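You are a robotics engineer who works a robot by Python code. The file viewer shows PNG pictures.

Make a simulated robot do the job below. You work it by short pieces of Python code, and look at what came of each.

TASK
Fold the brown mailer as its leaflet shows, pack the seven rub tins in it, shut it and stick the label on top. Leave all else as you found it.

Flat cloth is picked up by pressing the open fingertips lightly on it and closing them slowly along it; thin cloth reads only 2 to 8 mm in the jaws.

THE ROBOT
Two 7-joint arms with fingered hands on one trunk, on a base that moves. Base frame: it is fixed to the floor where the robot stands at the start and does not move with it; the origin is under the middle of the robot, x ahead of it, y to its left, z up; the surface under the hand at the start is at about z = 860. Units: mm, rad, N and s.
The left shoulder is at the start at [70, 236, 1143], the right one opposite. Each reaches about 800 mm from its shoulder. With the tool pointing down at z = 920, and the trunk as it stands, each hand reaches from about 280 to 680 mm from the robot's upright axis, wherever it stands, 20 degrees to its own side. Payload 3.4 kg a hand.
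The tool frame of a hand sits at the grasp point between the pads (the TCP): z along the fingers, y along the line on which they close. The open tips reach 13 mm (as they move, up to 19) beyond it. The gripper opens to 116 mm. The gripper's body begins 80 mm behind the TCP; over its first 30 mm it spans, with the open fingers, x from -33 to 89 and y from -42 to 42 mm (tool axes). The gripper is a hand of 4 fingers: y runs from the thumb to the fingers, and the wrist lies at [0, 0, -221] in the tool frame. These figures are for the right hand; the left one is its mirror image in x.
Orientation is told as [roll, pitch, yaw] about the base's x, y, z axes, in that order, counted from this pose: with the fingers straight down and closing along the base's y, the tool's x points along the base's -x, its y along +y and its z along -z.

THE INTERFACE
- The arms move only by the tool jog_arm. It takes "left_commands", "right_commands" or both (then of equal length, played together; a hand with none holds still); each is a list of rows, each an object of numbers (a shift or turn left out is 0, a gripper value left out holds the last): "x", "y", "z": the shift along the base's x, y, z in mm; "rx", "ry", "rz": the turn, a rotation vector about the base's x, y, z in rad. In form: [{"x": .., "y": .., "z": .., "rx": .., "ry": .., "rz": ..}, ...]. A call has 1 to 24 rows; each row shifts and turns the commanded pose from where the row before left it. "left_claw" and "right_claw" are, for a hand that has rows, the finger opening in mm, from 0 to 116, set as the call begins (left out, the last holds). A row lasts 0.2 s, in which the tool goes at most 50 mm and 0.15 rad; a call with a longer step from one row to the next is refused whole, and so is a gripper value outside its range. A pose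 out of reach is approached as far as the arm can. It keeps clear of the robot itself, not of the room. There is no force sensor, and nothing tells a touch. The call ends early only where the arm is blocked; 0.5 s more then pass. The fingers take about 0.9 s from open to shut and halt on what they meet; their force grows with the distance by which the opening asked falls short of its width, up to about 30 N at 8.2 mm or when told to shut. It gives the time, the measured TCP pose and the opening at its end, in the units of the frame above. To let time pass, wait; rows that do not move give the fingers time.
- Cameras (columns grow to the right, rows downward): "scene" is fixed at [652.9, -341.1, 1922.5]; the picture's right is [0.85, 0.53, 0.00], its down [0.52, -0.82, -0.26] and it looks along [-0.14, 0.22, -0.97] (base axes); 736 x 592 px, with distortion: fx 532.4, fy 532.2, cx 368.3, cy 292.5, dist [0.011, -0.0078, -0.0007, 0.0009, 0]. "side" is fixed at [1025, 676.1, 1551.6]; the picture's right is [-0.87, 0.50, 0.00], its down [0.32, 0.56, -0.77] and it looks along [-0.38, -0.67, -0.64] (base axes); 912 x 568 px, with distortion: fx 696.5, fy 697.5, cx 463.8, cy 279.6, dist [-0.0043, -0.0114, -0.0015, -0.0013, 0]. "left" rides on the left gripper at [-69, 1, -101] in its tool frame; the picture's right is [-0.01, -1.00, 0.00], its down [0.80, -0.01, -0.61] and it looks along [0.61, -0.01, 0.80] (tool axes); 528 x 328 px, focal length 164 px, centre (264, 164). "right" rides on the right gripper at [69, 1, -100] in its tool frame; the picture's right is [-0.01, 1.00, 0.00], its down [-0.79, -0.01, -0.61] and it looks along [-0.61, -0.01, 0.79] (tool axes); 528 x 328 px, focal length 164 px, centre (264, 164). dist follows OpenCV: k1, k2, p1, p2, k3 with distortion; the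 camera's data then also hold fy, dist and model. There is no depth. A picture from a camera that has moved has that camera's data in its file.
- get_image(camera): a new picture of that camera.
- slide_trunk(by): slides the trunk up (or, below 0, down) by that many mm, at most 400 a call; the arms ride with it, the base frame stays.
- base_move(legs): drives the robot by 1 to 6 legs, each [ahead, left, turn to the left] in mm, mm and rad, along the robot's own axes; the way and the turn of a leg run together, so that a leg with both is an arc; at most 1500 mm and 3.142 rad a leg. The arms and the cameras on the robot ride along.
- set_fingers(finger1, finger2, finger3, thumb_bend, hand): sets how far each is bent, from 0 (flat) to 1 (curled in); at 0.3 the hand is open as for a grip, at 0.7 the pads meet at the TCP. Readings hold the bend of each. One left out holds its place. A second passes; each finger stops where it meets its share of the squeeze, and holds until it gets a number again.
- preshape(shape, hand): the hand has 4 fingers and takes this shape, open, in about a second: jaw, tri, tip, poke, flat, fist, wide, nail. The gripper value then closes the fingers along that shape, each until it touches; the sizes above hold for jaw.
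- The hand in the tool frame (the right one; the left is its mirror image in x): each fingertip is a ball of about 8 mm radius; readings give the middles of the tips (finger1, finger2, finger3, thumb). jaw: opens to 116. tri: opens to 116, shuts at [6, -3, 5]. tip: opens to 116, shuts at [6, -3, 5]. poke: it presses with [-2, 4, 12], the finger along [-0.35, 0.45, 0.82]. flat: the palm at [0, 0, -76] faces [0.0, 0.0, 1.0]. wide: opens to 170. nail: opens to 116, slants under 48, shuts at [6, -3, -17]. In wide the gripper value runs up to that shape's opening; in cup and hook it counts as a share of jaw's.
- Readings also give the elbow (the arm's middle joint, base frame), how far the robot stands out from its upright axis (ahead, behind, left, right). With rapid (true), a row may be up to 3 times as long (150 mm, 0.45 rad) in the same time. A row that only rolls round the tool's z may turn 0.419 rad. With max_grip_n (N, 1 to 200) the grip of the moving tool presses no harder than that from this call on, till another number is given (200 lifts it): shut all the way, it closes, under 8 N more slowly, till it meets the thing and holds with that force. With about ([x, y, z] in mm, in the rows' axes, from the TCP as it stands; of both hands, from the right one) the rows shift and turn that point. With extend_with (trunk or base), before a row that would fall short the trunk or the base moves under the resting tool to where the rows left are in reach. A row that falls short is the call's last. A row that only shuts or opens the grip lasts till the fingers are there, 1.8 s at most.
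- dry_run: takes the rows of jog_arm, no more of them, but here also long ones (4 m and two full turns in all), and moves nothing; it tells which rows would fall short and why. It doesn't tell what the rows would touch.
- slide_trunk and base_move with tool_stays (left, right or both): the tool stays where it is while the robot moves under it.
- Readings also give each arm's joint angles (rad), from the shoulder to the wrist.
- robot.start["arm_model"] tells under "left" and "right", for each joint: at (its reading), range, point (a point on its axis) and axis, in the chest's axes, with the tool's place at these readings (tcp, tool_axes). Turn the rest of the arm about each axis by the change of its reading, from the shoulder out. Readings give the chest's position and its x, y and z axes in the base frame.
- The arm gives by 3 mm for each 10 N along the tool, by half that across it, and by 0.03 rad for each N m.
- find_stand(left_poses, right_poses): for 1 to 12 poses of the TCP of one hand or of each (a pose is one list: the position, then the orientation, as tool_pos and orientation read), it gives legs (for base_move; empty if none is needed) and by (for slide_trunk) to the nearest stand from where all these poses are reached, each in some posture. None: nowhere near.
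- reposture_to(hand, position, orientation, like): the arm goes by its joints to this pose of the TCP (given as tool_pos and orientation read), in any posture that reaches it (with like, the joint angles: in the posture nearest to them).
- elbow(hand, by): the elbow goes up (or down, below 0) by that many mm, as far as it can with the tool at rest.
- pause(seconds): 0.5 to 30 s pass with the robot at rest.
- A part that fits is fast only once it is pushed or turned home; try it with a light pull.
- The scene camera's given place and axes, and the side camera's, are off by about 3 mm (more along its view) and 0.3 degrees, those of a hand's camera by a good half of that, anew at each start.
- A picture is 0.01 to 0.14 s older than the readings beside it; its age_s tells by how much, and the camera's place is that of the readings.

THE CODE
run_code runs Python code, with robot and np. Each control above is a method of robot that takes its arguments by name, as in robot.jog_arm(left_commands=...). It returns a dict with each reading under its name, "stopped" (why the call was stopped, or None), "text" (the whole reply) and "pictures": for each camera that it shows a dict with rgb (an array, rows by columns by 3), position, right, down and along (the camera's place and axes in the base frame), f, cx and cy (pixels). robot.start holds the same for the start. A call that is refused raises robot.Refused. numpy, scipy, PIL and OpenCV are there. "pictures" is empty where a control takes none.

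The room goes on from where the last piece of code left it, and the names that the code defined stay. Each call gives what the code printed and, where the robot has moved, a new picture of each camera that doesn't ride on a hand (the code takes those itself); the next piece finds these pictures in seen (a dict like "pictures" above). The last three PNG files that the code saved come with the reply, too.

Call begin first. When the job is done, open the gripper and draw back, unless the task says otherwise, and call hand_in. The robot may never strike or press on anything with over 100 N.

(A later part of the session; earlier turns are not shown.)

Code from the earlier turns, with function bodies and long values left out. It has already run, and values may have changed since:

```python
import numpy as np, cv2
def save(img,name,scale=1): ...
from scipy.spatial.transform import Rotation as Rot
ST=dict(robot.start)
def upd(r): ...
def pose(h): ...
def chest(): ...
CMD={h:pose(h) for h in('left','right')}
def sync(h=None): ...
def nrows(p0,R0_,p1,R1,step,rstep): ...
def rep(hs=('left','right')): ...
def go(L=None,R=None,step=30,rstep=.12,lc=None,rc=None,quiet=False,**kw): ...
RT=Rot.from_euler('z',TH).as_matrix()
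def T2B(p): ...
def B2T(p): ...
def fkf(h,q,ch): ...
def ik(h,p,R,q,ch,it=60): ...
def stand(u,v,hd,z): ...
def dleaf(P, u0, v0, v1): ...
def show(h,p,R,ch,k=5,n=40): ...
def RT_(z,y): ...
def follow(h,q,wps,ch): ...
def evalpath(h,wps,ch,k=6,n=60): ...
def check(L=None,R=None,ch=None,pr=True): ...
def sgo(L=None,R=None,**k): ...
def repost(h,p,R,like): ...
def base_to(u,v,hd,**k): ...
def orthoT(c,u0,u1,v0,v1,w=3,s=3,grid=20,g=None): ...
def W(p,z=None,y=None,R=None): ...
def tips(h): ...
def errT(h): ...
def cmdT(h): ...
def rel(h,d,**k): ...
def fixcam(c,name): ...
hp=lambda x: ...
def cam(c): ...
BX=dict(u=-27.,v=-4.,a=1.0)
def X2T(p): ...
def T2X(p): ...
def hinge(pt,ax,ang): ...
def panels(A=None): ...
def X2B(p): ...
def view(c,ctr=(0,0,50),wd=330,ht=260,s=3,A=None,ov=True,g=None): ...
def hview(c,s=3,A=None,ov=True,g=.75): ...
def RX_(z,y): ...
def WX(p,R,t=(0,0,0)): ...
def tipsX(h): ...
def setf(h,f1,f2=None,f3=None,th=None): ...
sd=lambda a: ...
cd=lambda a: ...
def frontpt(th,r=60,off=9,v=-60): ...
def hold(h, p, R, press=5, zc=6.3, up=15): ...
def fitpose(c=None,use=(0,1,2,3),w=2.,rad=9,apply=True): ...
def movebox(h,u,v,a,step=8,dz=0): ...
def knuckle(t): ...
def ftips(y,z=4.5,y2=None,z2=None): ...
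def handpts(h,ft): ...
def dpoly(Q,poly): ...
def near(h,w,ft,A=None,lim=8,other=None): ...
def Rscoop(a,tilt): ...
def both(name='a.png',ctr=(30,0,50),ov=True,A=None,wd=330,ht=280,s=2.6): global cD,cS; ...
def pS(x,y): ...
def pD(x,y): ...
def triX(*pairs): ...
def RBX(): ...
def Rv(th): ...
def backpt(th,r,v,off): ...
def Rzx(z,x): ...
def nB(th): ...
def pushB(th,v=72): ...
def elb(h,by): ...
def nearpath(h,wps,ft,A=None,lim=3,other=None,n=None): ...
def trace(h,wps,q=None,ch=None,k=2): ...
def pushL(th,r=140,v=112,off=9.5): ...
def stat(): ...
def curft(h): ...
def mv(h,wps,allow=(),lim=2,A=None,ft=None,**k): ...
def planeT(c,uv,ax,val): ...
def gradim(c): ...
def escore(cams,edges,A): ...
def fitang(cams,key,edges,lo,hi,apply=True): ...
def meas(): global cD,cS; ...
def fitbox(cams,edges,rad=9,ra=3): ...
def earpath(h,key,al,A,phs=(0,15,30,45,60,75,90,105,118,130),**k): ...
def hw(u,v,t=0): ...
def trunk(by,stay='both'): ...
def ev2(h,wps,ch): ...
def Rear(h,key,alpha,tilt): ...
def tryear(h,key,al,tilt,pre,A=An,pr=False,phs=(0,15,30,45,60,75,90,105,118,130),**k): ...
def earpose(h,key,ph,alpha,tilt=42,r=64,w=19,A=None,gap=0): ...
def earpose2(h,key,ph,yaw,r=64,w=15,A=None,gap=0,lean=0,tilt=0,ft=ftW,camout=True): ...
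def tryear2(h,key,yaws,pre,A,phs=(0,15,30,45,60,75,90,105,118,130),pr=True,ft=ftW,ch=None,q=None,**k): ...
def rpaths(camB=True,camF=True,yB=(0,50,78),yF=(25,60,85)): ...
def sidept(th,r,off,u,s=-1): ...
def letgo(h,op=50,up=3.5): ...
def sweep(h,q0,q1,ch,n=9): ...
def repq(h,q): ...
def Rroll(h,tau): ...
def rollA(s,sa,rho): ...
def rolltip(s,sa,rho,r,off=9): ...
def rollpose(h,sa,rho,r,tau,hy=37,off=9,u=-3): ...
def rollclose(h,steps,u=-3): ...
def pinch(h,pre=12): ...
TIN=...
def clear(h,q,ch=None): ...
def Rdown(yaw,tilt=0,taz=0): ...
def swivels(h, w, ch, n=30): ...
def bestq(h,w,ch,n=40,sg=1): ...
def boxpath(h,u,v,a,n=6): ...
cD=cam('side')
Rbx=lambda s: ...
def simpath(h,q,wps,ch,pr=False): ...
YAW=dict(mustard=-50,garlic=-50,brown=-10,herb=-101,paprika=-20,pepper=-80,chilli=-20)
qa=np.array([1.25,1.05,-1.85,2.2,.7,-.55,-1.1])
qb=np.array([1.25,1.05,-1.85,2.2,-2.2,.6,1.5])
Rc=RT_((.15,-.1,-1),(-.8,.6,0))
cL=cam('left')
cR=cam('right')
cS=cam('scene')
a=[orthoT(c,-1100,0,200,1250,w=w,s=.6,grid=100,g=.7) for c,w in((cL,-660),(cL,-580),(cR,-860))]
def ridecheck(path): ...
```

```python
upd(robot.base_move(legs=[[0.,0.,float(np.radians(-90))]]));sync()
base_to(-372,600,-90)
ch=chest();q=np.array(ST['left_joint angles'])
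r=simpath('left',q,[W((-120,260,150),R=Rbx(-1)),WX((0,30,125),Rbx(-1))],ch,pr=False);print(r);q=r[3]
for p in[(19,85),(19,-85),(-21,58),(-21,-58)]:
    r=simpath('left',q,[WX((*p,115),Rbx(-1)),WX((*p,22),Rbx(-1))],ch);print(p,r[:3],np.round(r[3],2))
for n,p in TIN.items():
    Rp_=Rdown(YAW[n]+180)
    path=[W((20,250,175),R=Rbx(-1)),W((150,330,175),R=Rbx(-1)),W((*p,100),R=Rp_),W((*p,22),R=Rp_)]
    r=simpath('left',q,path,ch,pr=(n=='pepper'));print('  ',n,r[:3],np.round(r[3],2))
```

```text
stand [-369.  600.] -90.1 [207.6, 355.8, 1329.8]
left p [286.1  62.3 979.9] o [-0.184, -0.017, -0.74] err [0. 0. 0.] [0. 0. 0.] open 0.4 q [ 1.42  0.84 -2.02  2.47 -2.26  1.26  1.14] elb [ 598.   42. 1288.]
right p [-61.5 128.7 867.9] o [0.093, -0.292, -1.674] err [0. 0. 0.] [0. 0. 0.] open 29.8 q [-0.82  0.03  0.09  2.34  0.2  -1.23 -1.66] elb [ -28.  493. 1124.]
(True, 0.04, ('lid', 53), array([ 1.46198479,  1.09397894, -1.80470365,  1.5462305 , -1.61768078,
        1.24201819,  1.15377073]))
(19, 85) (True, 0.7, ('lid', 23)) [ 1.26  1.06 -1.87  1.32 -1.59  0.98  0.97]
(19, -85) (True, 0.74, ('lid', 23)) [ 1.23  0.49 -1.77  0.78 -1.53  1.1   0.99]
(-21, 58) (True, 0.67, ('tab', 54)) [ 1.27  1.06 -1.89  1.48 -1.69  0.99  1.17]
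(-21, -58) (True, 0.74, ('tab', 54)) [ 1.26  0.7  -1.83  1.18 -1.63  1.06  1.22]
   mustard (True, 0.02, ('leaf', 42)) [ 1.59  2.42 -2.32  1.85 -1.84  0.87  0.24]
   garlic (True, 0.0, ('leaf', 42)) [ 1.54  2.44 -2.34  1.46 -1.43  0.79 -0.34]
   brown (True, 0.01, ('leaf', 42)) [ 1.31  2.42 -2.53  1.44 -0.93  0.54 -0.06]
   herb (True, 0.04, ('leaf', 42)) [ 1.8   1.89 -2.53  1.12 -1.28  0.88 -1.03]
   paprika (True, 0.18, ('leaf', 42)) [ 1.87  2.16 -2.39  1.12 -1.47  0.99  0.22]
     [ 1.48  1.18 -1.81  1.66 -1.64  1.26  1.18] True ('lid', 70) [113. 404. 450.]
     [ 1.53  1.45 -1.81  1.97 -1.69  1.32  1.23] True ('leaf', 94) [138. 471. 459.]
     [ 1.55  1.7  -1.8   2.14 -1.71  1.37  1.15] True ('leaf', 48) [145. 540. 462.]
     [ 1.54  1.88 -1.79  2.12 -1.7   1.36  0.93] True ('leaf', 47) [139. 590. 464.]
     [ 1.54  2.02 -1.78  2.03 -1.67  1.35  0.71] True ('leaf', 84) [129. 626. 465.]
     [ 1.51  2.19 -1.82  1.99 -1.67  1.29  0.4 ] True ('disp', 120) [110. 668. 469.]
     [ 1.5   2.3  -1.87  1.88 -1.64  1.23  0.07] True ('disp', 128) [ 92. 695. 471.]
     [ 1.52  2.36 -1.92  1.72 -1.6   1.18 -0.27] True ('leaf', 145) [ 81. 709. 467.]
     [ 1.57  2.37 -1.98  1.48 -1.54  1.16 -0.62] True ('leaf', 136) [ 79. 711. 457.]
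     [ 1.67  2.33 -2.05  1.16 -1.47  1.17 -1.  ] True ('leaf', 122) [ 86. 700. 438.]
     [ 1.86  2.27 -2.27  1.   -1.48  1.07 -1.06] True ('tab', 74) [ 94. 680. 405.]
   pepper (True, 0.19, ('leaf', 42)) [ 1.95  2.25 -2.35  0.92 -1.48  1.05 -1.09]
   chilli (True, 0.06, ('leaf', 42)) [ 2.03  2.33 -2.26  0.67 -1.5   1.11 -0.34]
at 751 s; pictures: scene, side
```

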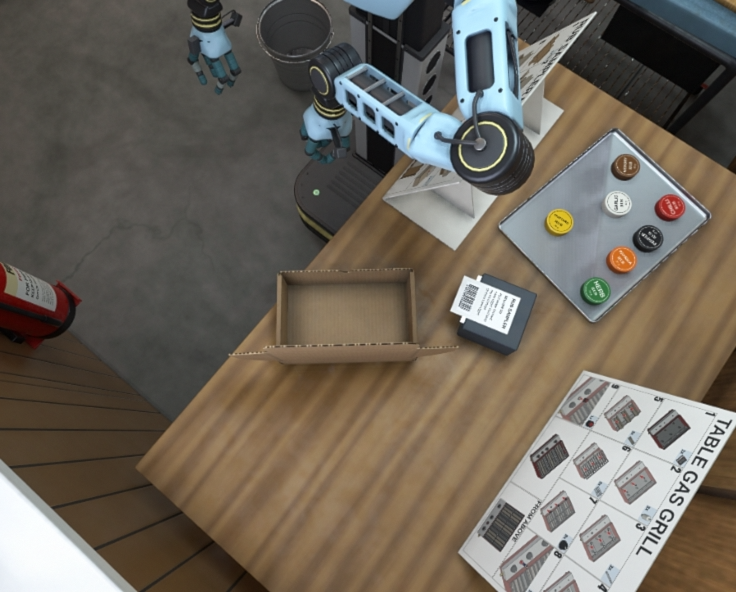

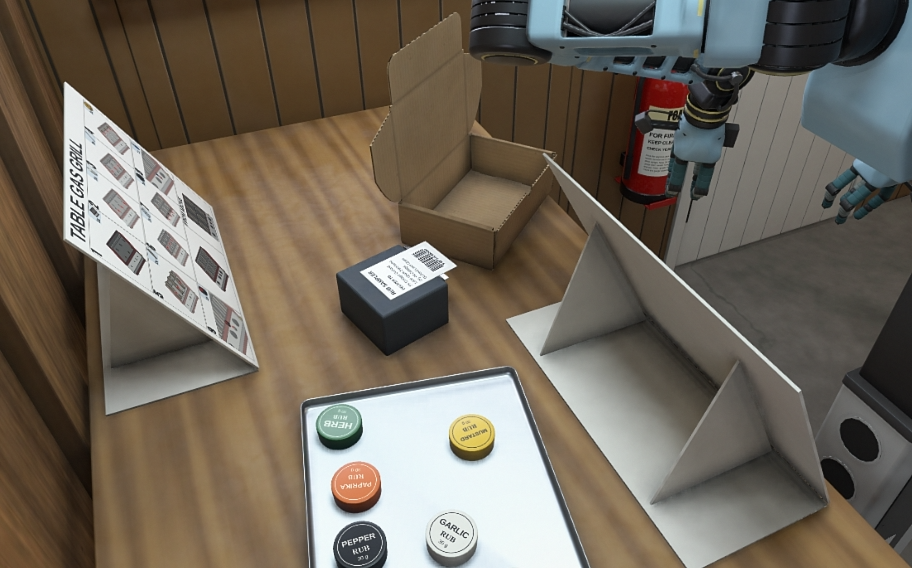

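```python
def simall(s,via=((20,250,175),(150,330,175))):
    ch=stand(*s);q,_=ik('left',*WX((0,30,125),Rbx(-1)),[1.3,.8,-1.7,1.5,-1.6,1.3,1.1],ch);print(s,np.round(q,2),_)
    for p in[(19,85),(19,-85)]:
        r=simpath('left',q,[WX((*p,115),Rbx(-1)),WX((*p,22),Rbx(-1))],ch);print('  ',p,r[:3],np.round(r[3],2))
    for n,p in TIN.items():
        Rp_=Rdown(YAW[n]+180)
        path=[W(v,R=Rbx(-1)) for v in via]+[W((*p,100),R=Rp_),W((*p,22),R=Rp_)]
        r=simpath('left',q,path,ch);print('  ',n,r[:3],np.round(r[3],2))
simall((-378,525,-70,1330));simall((-385,480,-60,1330))
ridecheck([(-378,525,-90,1330),(-378,525,-80,1330),(-378,525,-70,1330),(-385,480,-60,1330)])
```

```text
(-378, 525, -70, 1330) [ 1.39  0.73 -1.69  1.49 -1.69  1.32  1.12] True
   (19, 85) (True, 0.7, ('lid', 23)) [ 1.21  0.72 -1.74  1.25 -1.72  1.1   0.93]
   (19, -85) (True, 0.51, ('lid', 23)) [ 1.19  0.11 -1.7   0.64 -1.68  1.17  0.92]
   mustard (True, 0.36, ('leaf', 42)) [ 1.35  1.95 -2.21  1.84 -1.76  0.75  0.3 ]
   garlic (True, 0.23, ('leaf', 42)) [ 1.57  2.09 -2.33  1.47 -1.47  0.81 -0.31]
   brown (True, 0.11, ('leaf', 42)) [ 1.64  2.35 -2.32  1.45 -1.54  0.87  0.16]
   herb (True, 0.41, ('leaf', 42)) [ 1.22  1.45 -2.04  1.09 -1.16  0.84 -1.05]
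   paprika (True, 0.28, ('leaf', 42)) [ 1.37  1.6  -2.29  1.11 -1.04  0.78  0.15]
   pepper (True, 0.11, ('leaf', 42)) [ 1.33  1.6  -2.45  0.93 -0.67  0.77 -1.25]
   chilli (True, 0.1, ('leaf', 42)) [ 2.44  2.12 -2.46  0.69 -1.78  1.2  -0.32]
(-385, 480, -60, 1330) [ 1.39  0.58 -1.7   1.48 -1.71  1.33  1.09] True
   (19, 85) (True, 0.69, ('lid', 23)) [ 1.21  0.58 -1.75  1.23 -1.75  1.12  0.89]
   (19, -85) (True, 0.38, ('lid', 23)) [ 1.18 -0.02 -1.72  0.66 -1.71  1.18  0.9 ]
   mustard (True, 0.43, ('leaf', 42)) [ 1.3   1.78 -2.11  1.79 -1.72  0.77  0.24]
   garlic (True, 0.27, ('leaf', 42)) [ 1.47  1.84 -2.29  1.39 -1.35  0.78 -0.37]
   brown (True, 0.21, ('leaf', 42)) [ 1.62  2.1  -2.35  1.38 -1.44  0.84  0.11]
   herb (True, 0.43, ('leaf', 42)) [ 1.16  1.28 -1.88  0.99 -1.24  0.92 -1.09]
   paprika (True, 0.43, ('leaf', 42)) [ 1.19  1.42 -2.04  1.   -1.08  0.85  0.11]
   pepper (True, 0.36, ('leaf', 42)) [ 1.16  1.41 -2.21  0.79 -0.73  0.85 -1.28]
   chilli (True, 0.03, ('leaf', 42)) [ 0.9   1.31 -2.49  0.46  0.    0.95 -0.67]
(-378, 525, -90) [('leaf', 119), 'hand-leaf 170', [], ('tab', 419), 'hand-leaf 439', []]
(-378, 525, -80) [('leaf', 85), 'hand-leaf 124', [], ('tab', 376), 'hand-leaf 404', []]
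(-378, 525, -70) [('leaf', 74), 'hand-leaf 81', [], ('tab', 328), 'hand-leaf 365', []]
(-385, 480, -60) [('leaf', 62), 'hand-leaf 63', [], ('tab', 282), 'hand-leaf 348', []]
at 751 s; pictures: none, as the robot has not moved
```

```python
base_to(-378,530,-70)
def jq(h='left'): return np.array(ST[h+'_joint angles'])
def leafhand(h,wps,ft):
    cur=CMD[h];pts,r,_=handpts(h,ft);m=1e9
    for w in wps:
        k=nrows(cur[0],cur[1],w[0],w[1],15,.1);rv=Rot.from_matrix(w[1]@cur[1].T).as_rotvec()
        for i in range(1,k+1):
            Q=B2T(cur[0]+(w[0]-cur[0])*i/k+pts@(Rot.from_rotvec(rv*i/k).as_matrix()@cur[1]).T)
            m=min(m,(dleaf(Q,-133,355,775)-r).min(),(dleaf(Q,406,-105,315)-r).min())
        cur=w
    return m
def mvs(h,wps,**k):
    # one waypoint a call, so that each is checked from the posture the arm really took
    for w in wps:
        d=leafhand(h,[w],curft(h))
        if d<15: raise RuntimeError('hand near leaflet %.0f'%d)
        if not mv(h,[w],quiet=True,**k): raise RuntimeError('stopped')
        c=clear(h,jq(h))
        if c[1]<15: print('  close:',c)
VIA=[(10,235,170),(160,330,170)]
mvs('left',[W((-130,230,150),R=Rbx(-1))],lc=64)
mvs('left',[W(v,R=Rbx(-1)) for v in VIA]+[W((*TIN['mustard'],95),R=Rdown(YAW['mustard']+180))],step=40)
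rep(['left'])
cL=cam('left')
save(hview(cL,2.4,ov=False,g=.9),'b.png');save(orthoT(cL,120,420,400,780,w=27,s=2.6,grid=20),'a.png')
```

```text
stand [-382.  532.] -70.0 [189.4, 285.9, 1329.0]
left p [365.3  37.4 979.9] o [-0.184, -0.017, -0.393] err [0. 0. 0.] [0. 0. 0.] open 0.4 q [ 1.42  0.84 -2.01  2.47 -2.26  1.26  1.14] elb [ 665.  131. 1288.]
right p [ 15.5 -19.  868. ] o [0.096, -0.291, -1.328] err [0. 0. 0.] [0. 0. 0.] open 29.8 q [-0.82  0.03  0.09  2.34  0.2  -1.23 -1.66] elb [ -76.  335. 1122.]
left p [754.7 231.3 955.8] o [0.0, 0.003, 0.59] err [-2.6  0.6  0.8] [-0.002  0.002 -0.003] open 64.3 q [ 1.36  2.15 -1.97  2.02 -1.72  1.01  0.24] elb [ 640.  458. 1343.]
at 761 s; pictures: scene, side, b.png, a.png
```

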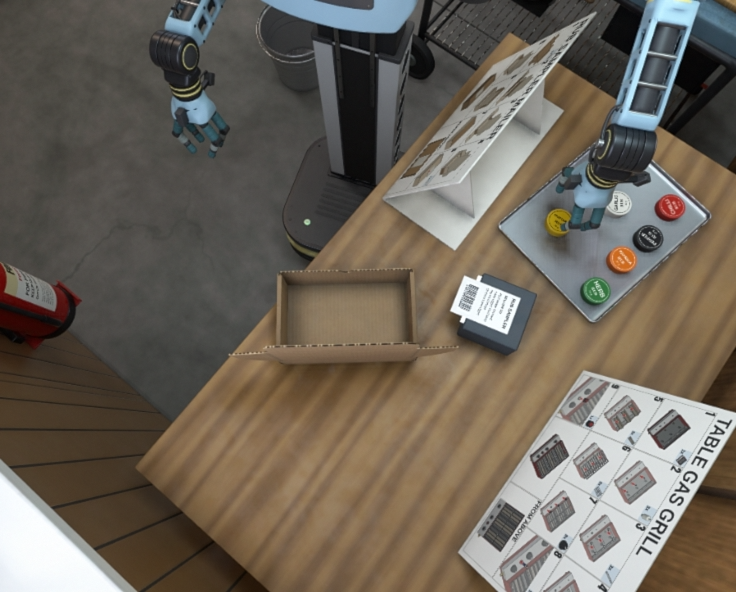

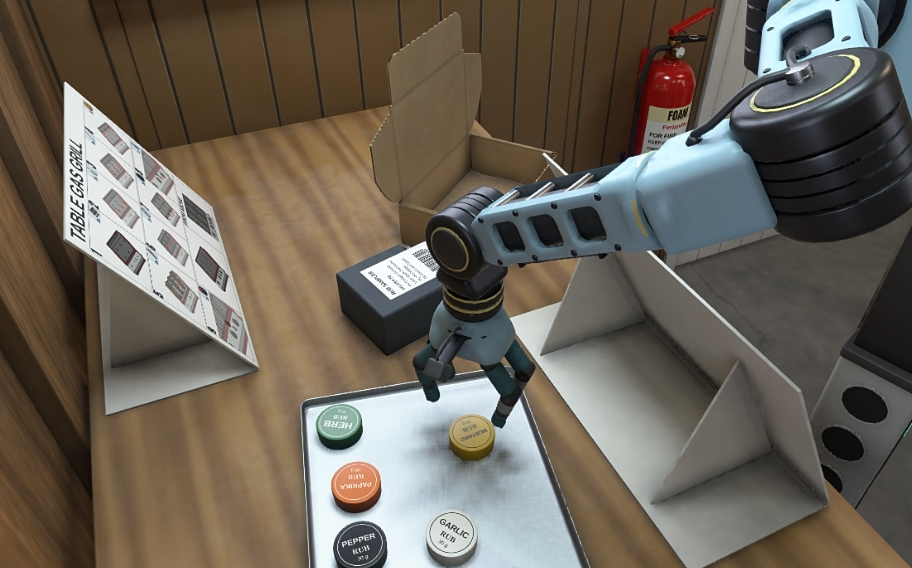

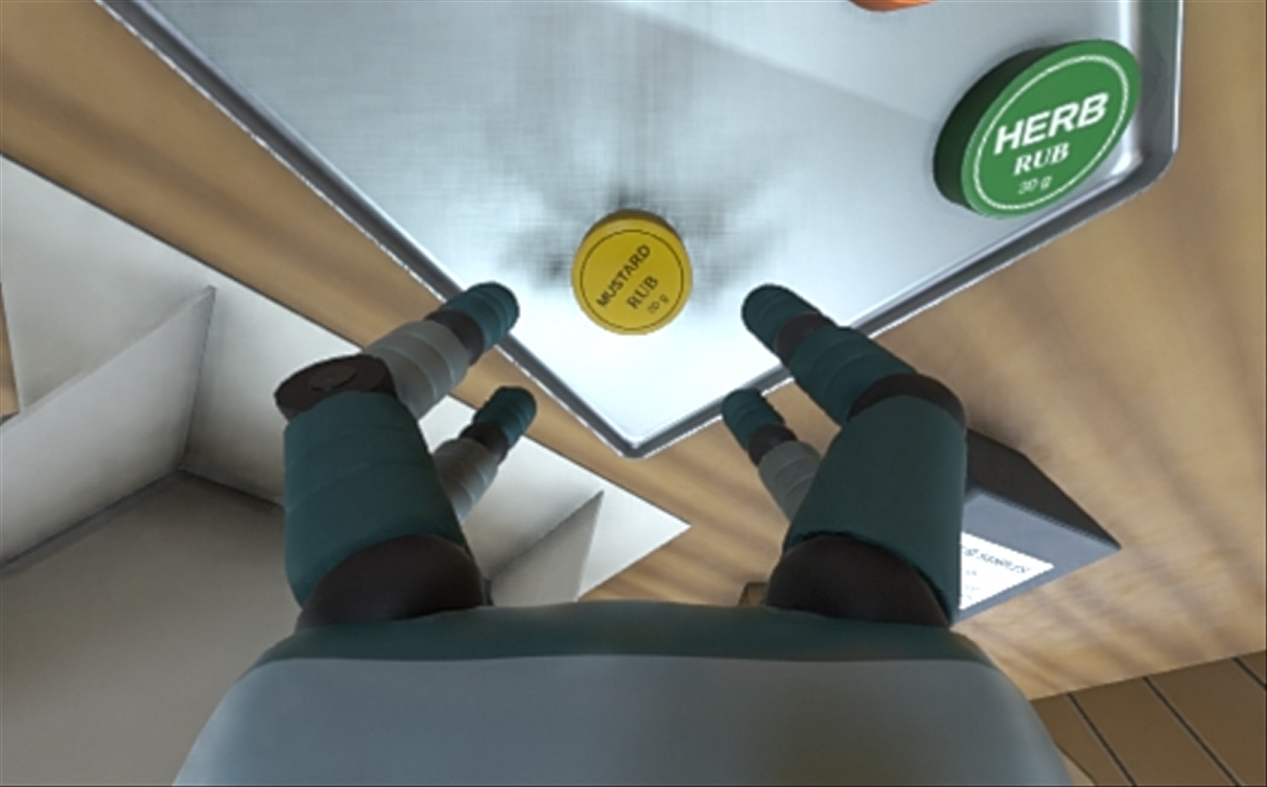

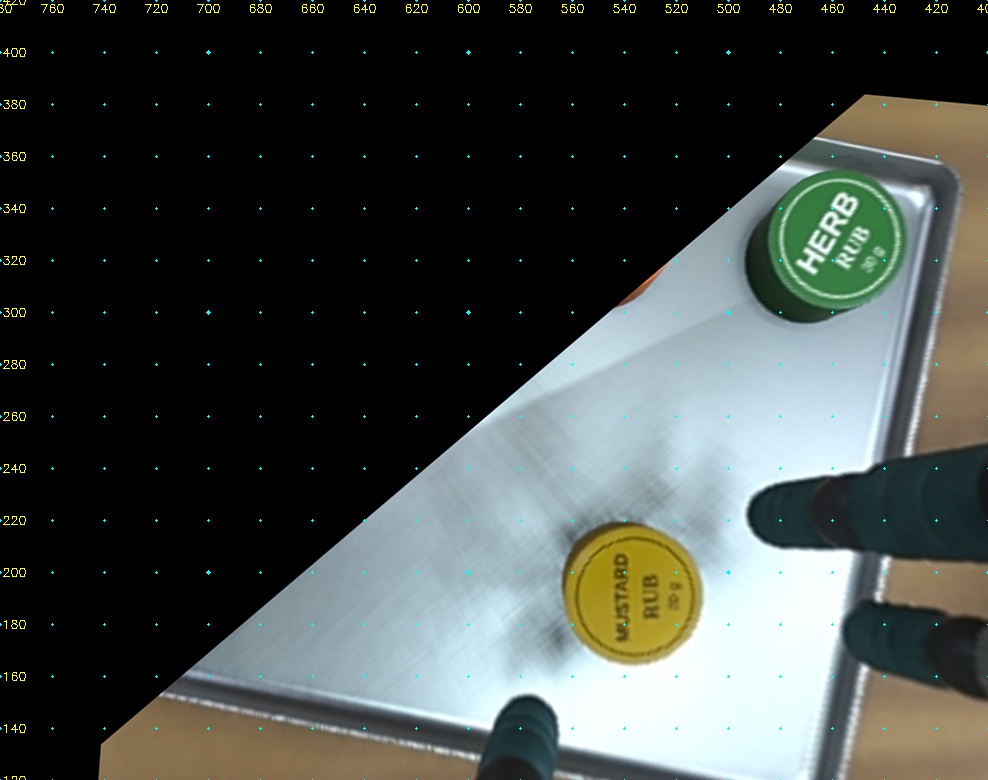

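```python
TIN=dict(mustard=(191,535),garlic=(265,645.5),brown=(234,731.5),herb=(331,455.5),paprika=(338,544.5),pepper=(356,618.5),chilli=(356,707.5))
def settle(h,target,xy=True,z=True,**k):
    # re-aim once so that the measured TCP lands on target
    p,R=pose(h);e=p-target[0]
    if not z:e[2]=0
    go(**{'L' if h=='left' else 'R':[(CMD[h][0]-.8*e,target[1])]},quiet=True,**k)
def down(h,tg,stop=18,step=15,**k):
    key='L' if h=='left' else 'R'
    sgo(**{key:[(tg[0]+[0,0,stop],tg[1])]},step=step,quiet=True)
    e=pose(h)[0]-CMD[h][0]
    sgo(**{key:[(tg[0]+[0,0,stop-2]-.8*e,tg[1]),(tg[0]-.8*e,tg[1])]},step=5,quiet=True)
    return np.round((pose(h)[0]-tg[0])@RT,1)
GW={}
def pick(n):
    tg=W((*TIN[n],19.5),R=Rdown(YAW[n]+180))
    print('at tin, err',down('left',tg,stop=20))
    go(L=[(None,None)],lc=30,max_grip_n=14,quiet=True);upd(robot.pause(seconds=.7))
    GW[n]=B2T(pose('left')[0])[2]
    print('opening',ST['left_opening'],np.round(np.array(ST['left_fingertips'])[:,1:],1).tolist(),'w',round(GW[n],1))
    sgo(L=[(CMD['left'][0]+[0,0,15],None)],step=6,quiet=True)
    sgo(L=[(CMD['left'][0]+[0,0,65],None)],step=25,quiet=True);print('lifted, opening',ST['left_opening'])
pick('mustard')
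cL=cam('left');save(hview(cL,2.4,ov=False,g=.9),'b.png')
```

```text
at tin, err [-0.4  0.9 -1.7]
opening 39.4 [[26.1, 4.1], [28.8, 4.0], [-28.3, 3.9], [-26.1, 4.7]] w 19.2
lifted, opening 39.3
at 768 s; pictures: scene, side, b.png
```

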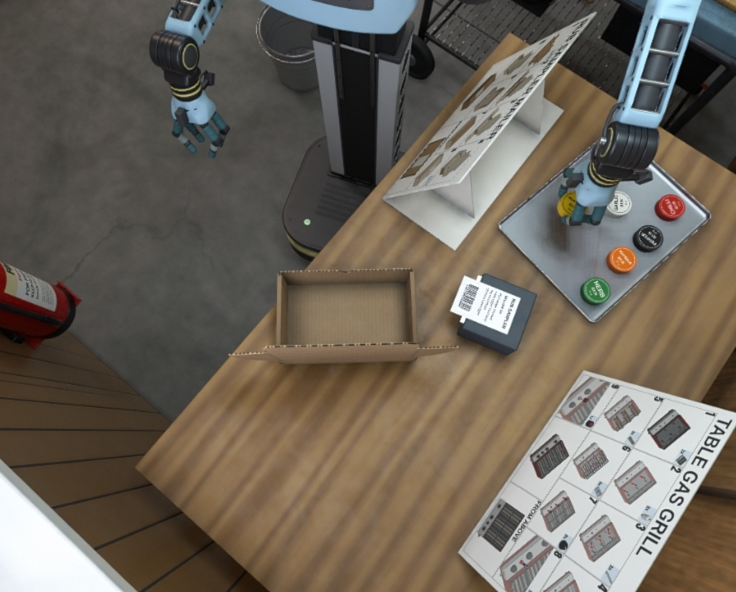

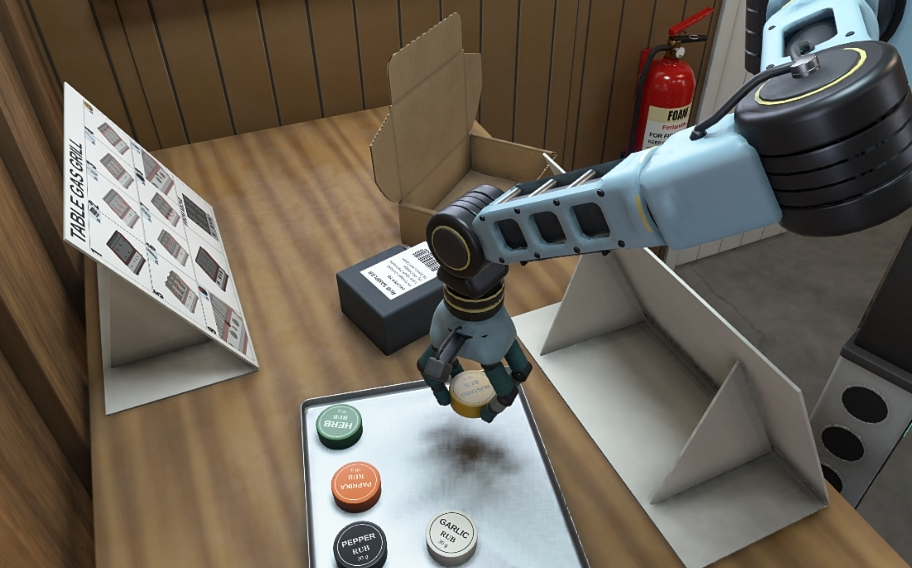

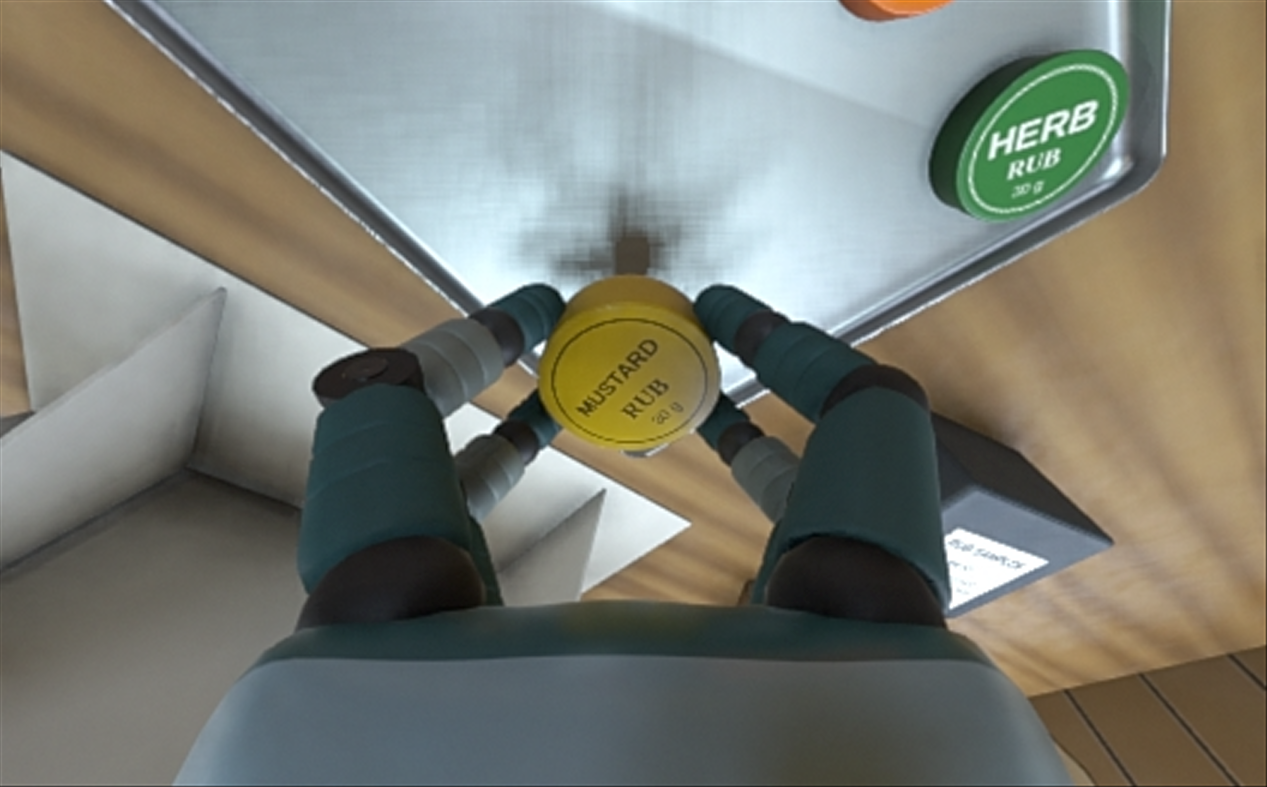

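```python
def tinoff():
    t=np.array(ST['left_fingertips']);A=np.c_[2*t[:,0],2*t[:,1],np.ones(4)];s=np.linalg.lstsq(A,(t[:,:2]**2).sum(1),rcond=None)[0];return np.array([s[0],s[1],0]),np.sqrt(s[2]+s[0]**2+s[1]**2)
def tobox(p):
    mvs('left',[W(v,R=Rbx(-1)) for v in VIA[::-1]]+[WX((p[0]-8,p[1],118),Rbx(-1))],step=40)
    print('over box, opening',ST['left_opening'],'off',np.round(tinoff()[0],1),round(tinoff()[1],1))
tobox((17,-84))
cL=cam('left');save(hview(cL,2.4,g=.9),'b.png')
save(orthoT(cL,-200,150,-80,270,w=3,s=3,grid=0),'a.png')
```

```text
over box, opening 38.8 off [ 0.1 -0.4  0. ] 32.7
at 774 s; pictures: scene, side, b.png, a.png
```

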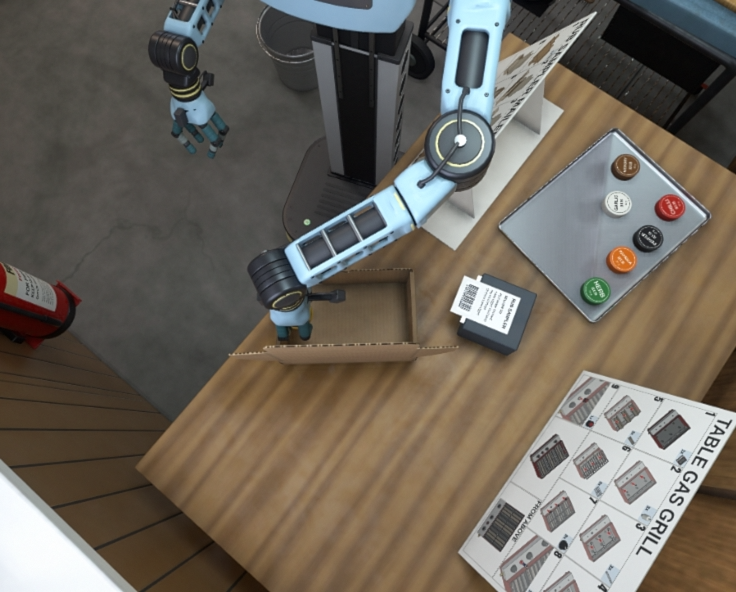

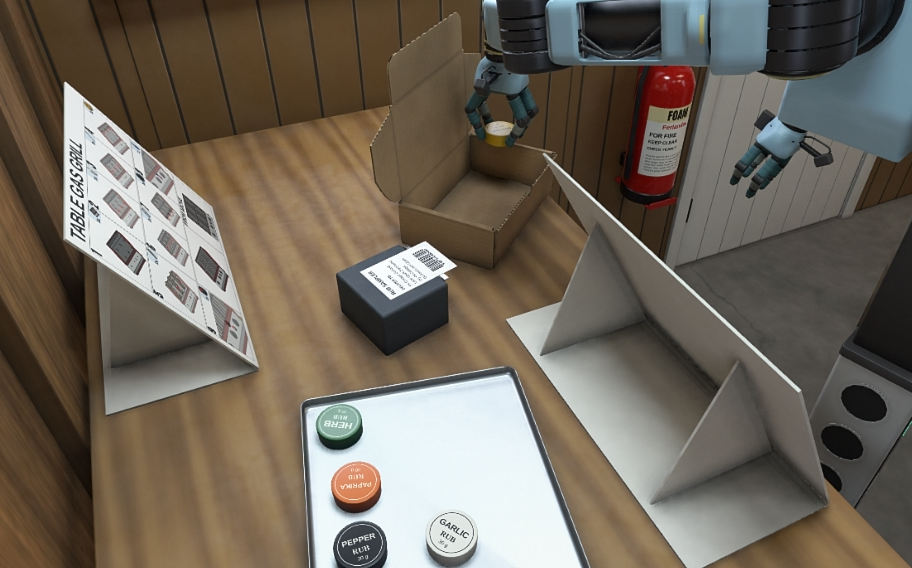

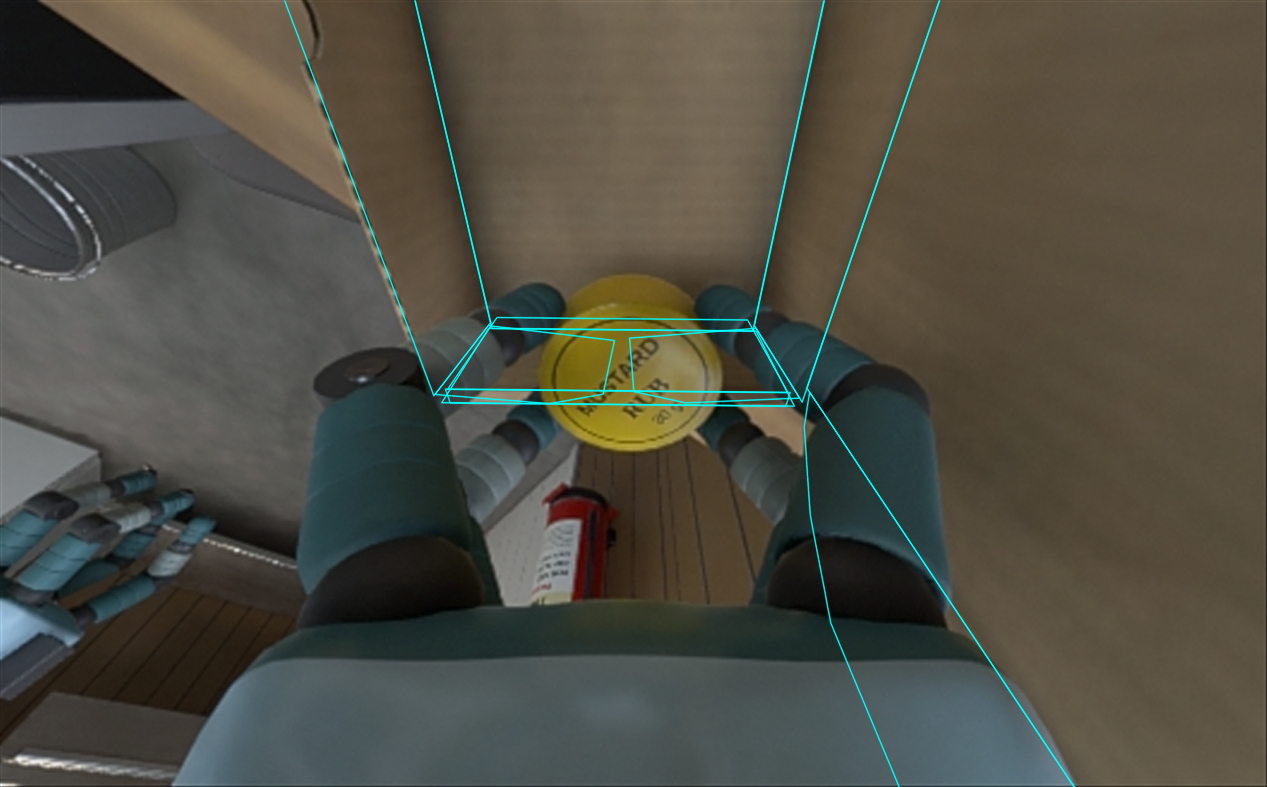

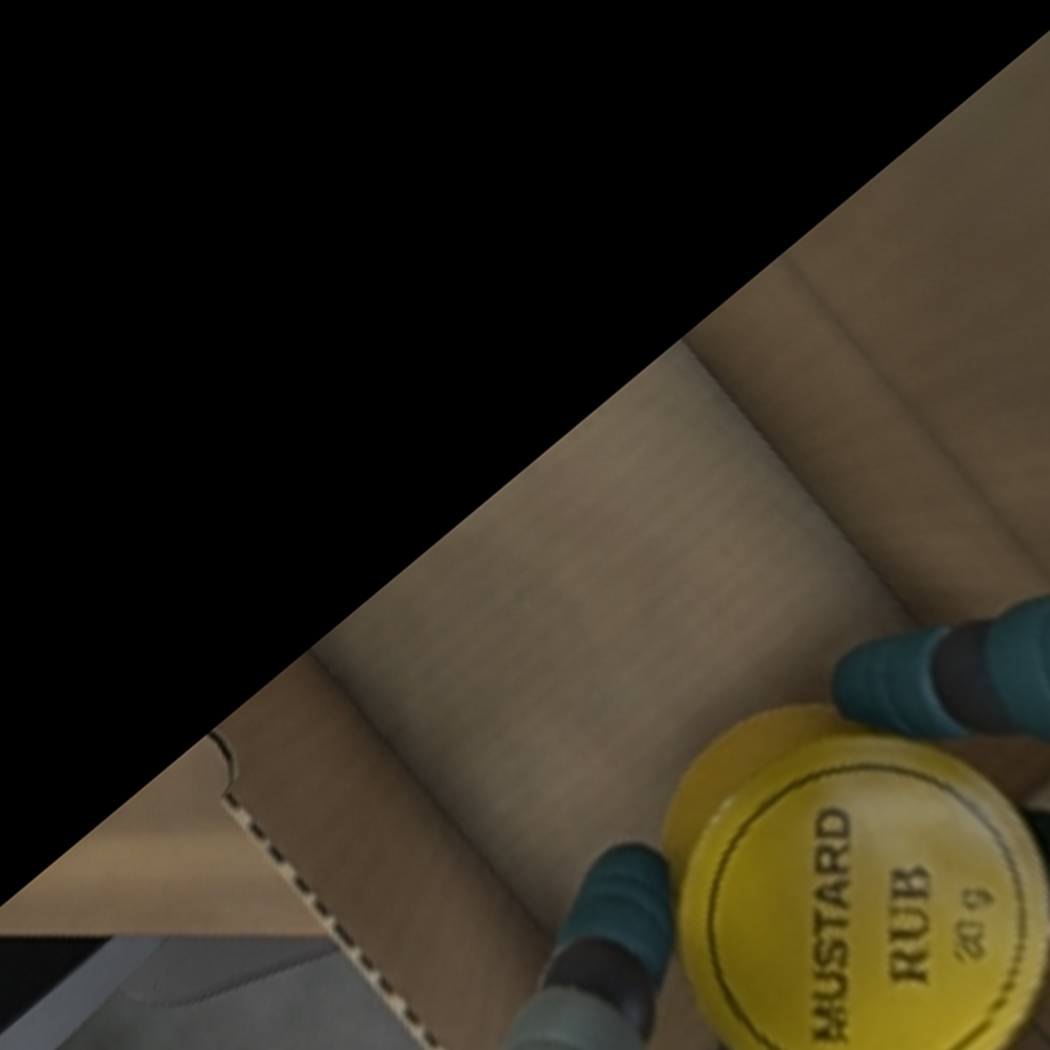

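```python
import inspect
print(VIA,BX,GW)
rep()
```

```text
[(10, 235, 170), (160, 330, 170)] {'u': np.float64(-26.1), 'v': np.float64(95.7), 'a': np.float64(-50.599999999999994)} {'mustard': np.float64(19.200000000000042)}
left p [ 428.7 -233.3  979. ] o [0.004, -0.001, 0.581] err [-0.8  1.9  1. ] [ 0.004  0.001 -0.002] open 38.8 q [ 1.33  0.32 -1.61  1.07 -1.72  1.37  1.12] elb [ 555.   38. 1265.]
right p [ 14.4 -17.8 868.1] o [0.095, -0.291, -1.328] err [-1.1  1.2  0.1] [-0.     0.001 -0.   ] open 29.8 q [-0.83  0.03  0.09  2.34  0.2  -1.23 -1.66] elb [ -77.  338. 1126.]
at 774 s; pictures: none, as the robot has not moved
```

```python
both('a.png',ctr=(0,0,50))
cL=cam('left');save(hview(cL,2.5),'b.png')
save(np.hstack([cv2.resize(cS['rgb'],(920,740)),cv2.resize(cD['rgb'],(1188,740))]),'c.png')
```

```text
at 774 s; pictures: a.png, b.png
```

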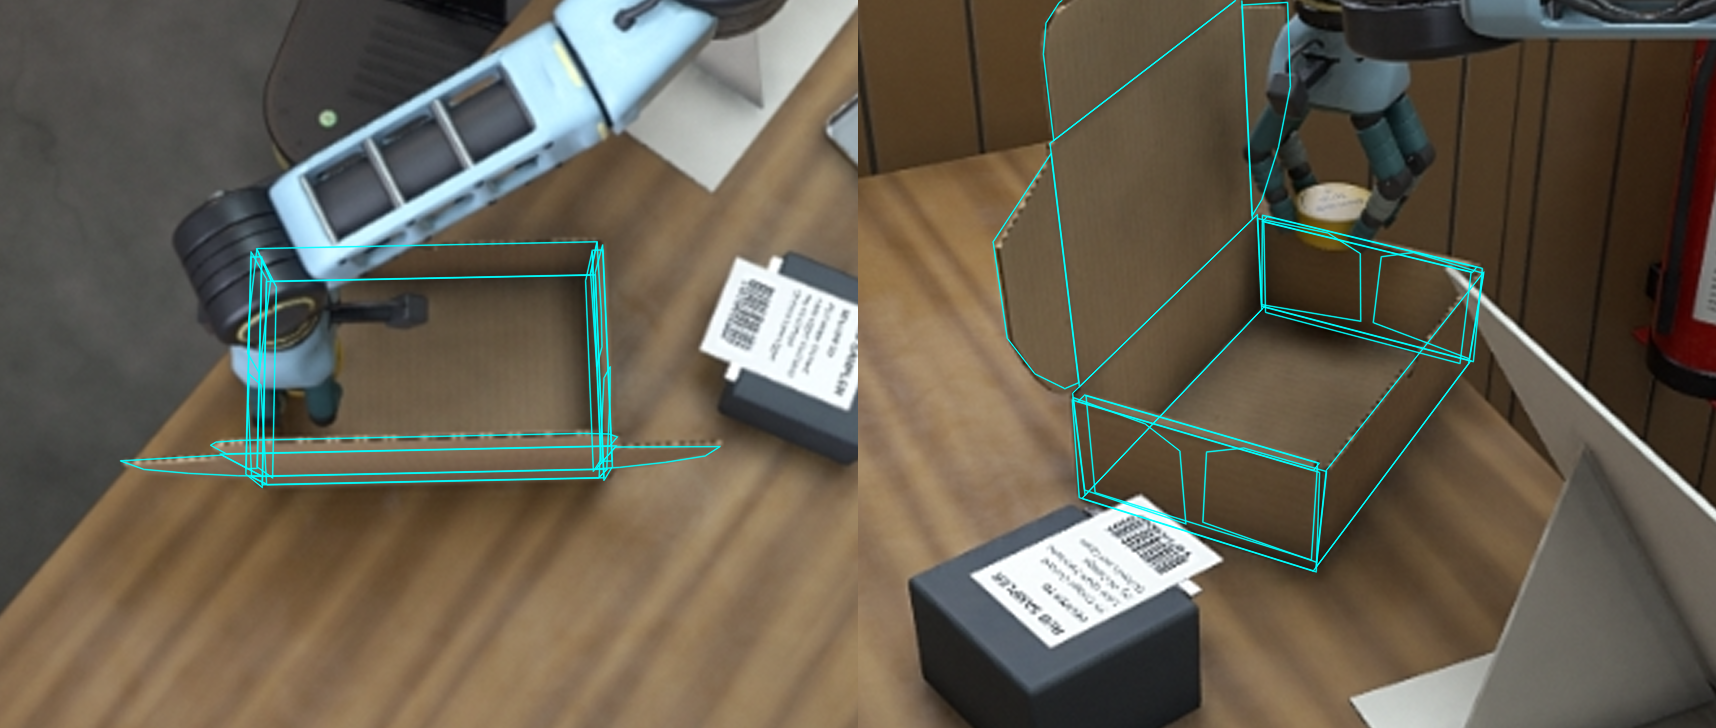

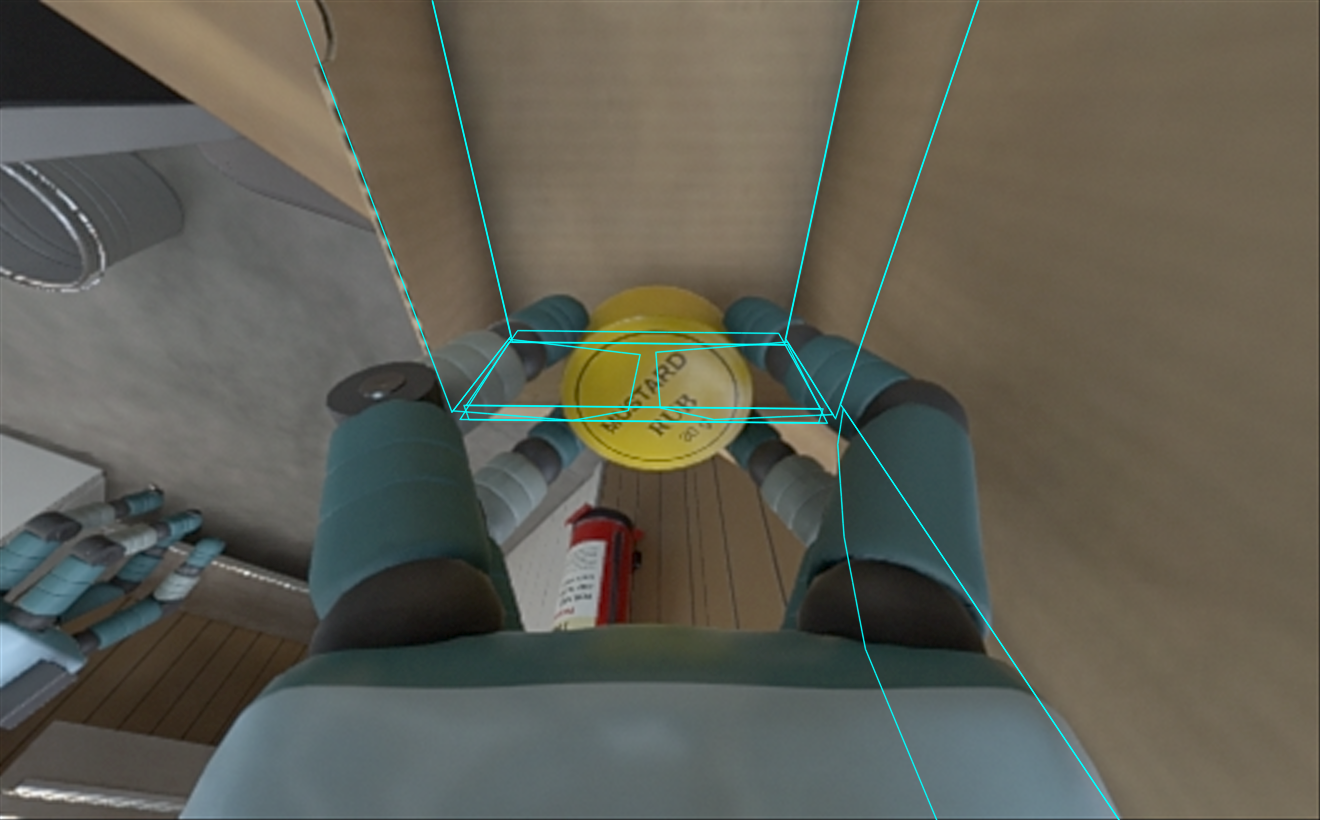

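```python
tg=WX((15,-84,GW['mustard']+.5),Rbx(-1))
print(nearpath('left',[WX((12,-84,80),Rbx(-1)),tg],curft('left'),None,8,(CMD['right'],curft('right'))))
sgo(L=[WX((12,-84,80),Rbx(-1))],step=15,quiet=True)
print(down('left',tg,stop=15));rep(['left'])
both('a.png',ctr=(0,0,50));cL=cam('left');save(hview(cL,2.5),'b.png')
```

```text
near left {(1, 'floor-tip'): 4.0, (1, 'table-tip'): 7.0}
{(1, 'floor-tip'): 4.0, (1, 'table-tip'): 7.0}
[ 1.3 -0.7  0.3]
left p [ 434. -241.  880.] o [0.006, 0.0, 0.581] err [0.4 1.3 0.9] [ 0.005  0.003 -0.002] open 38.6 q [ 1.16  0.12 -1.63  0.65 -1.74  1.19  0.92] elb [ 498.   30. 1220.]
at 778 s; pictures: scene, side, a.png, b.png
```

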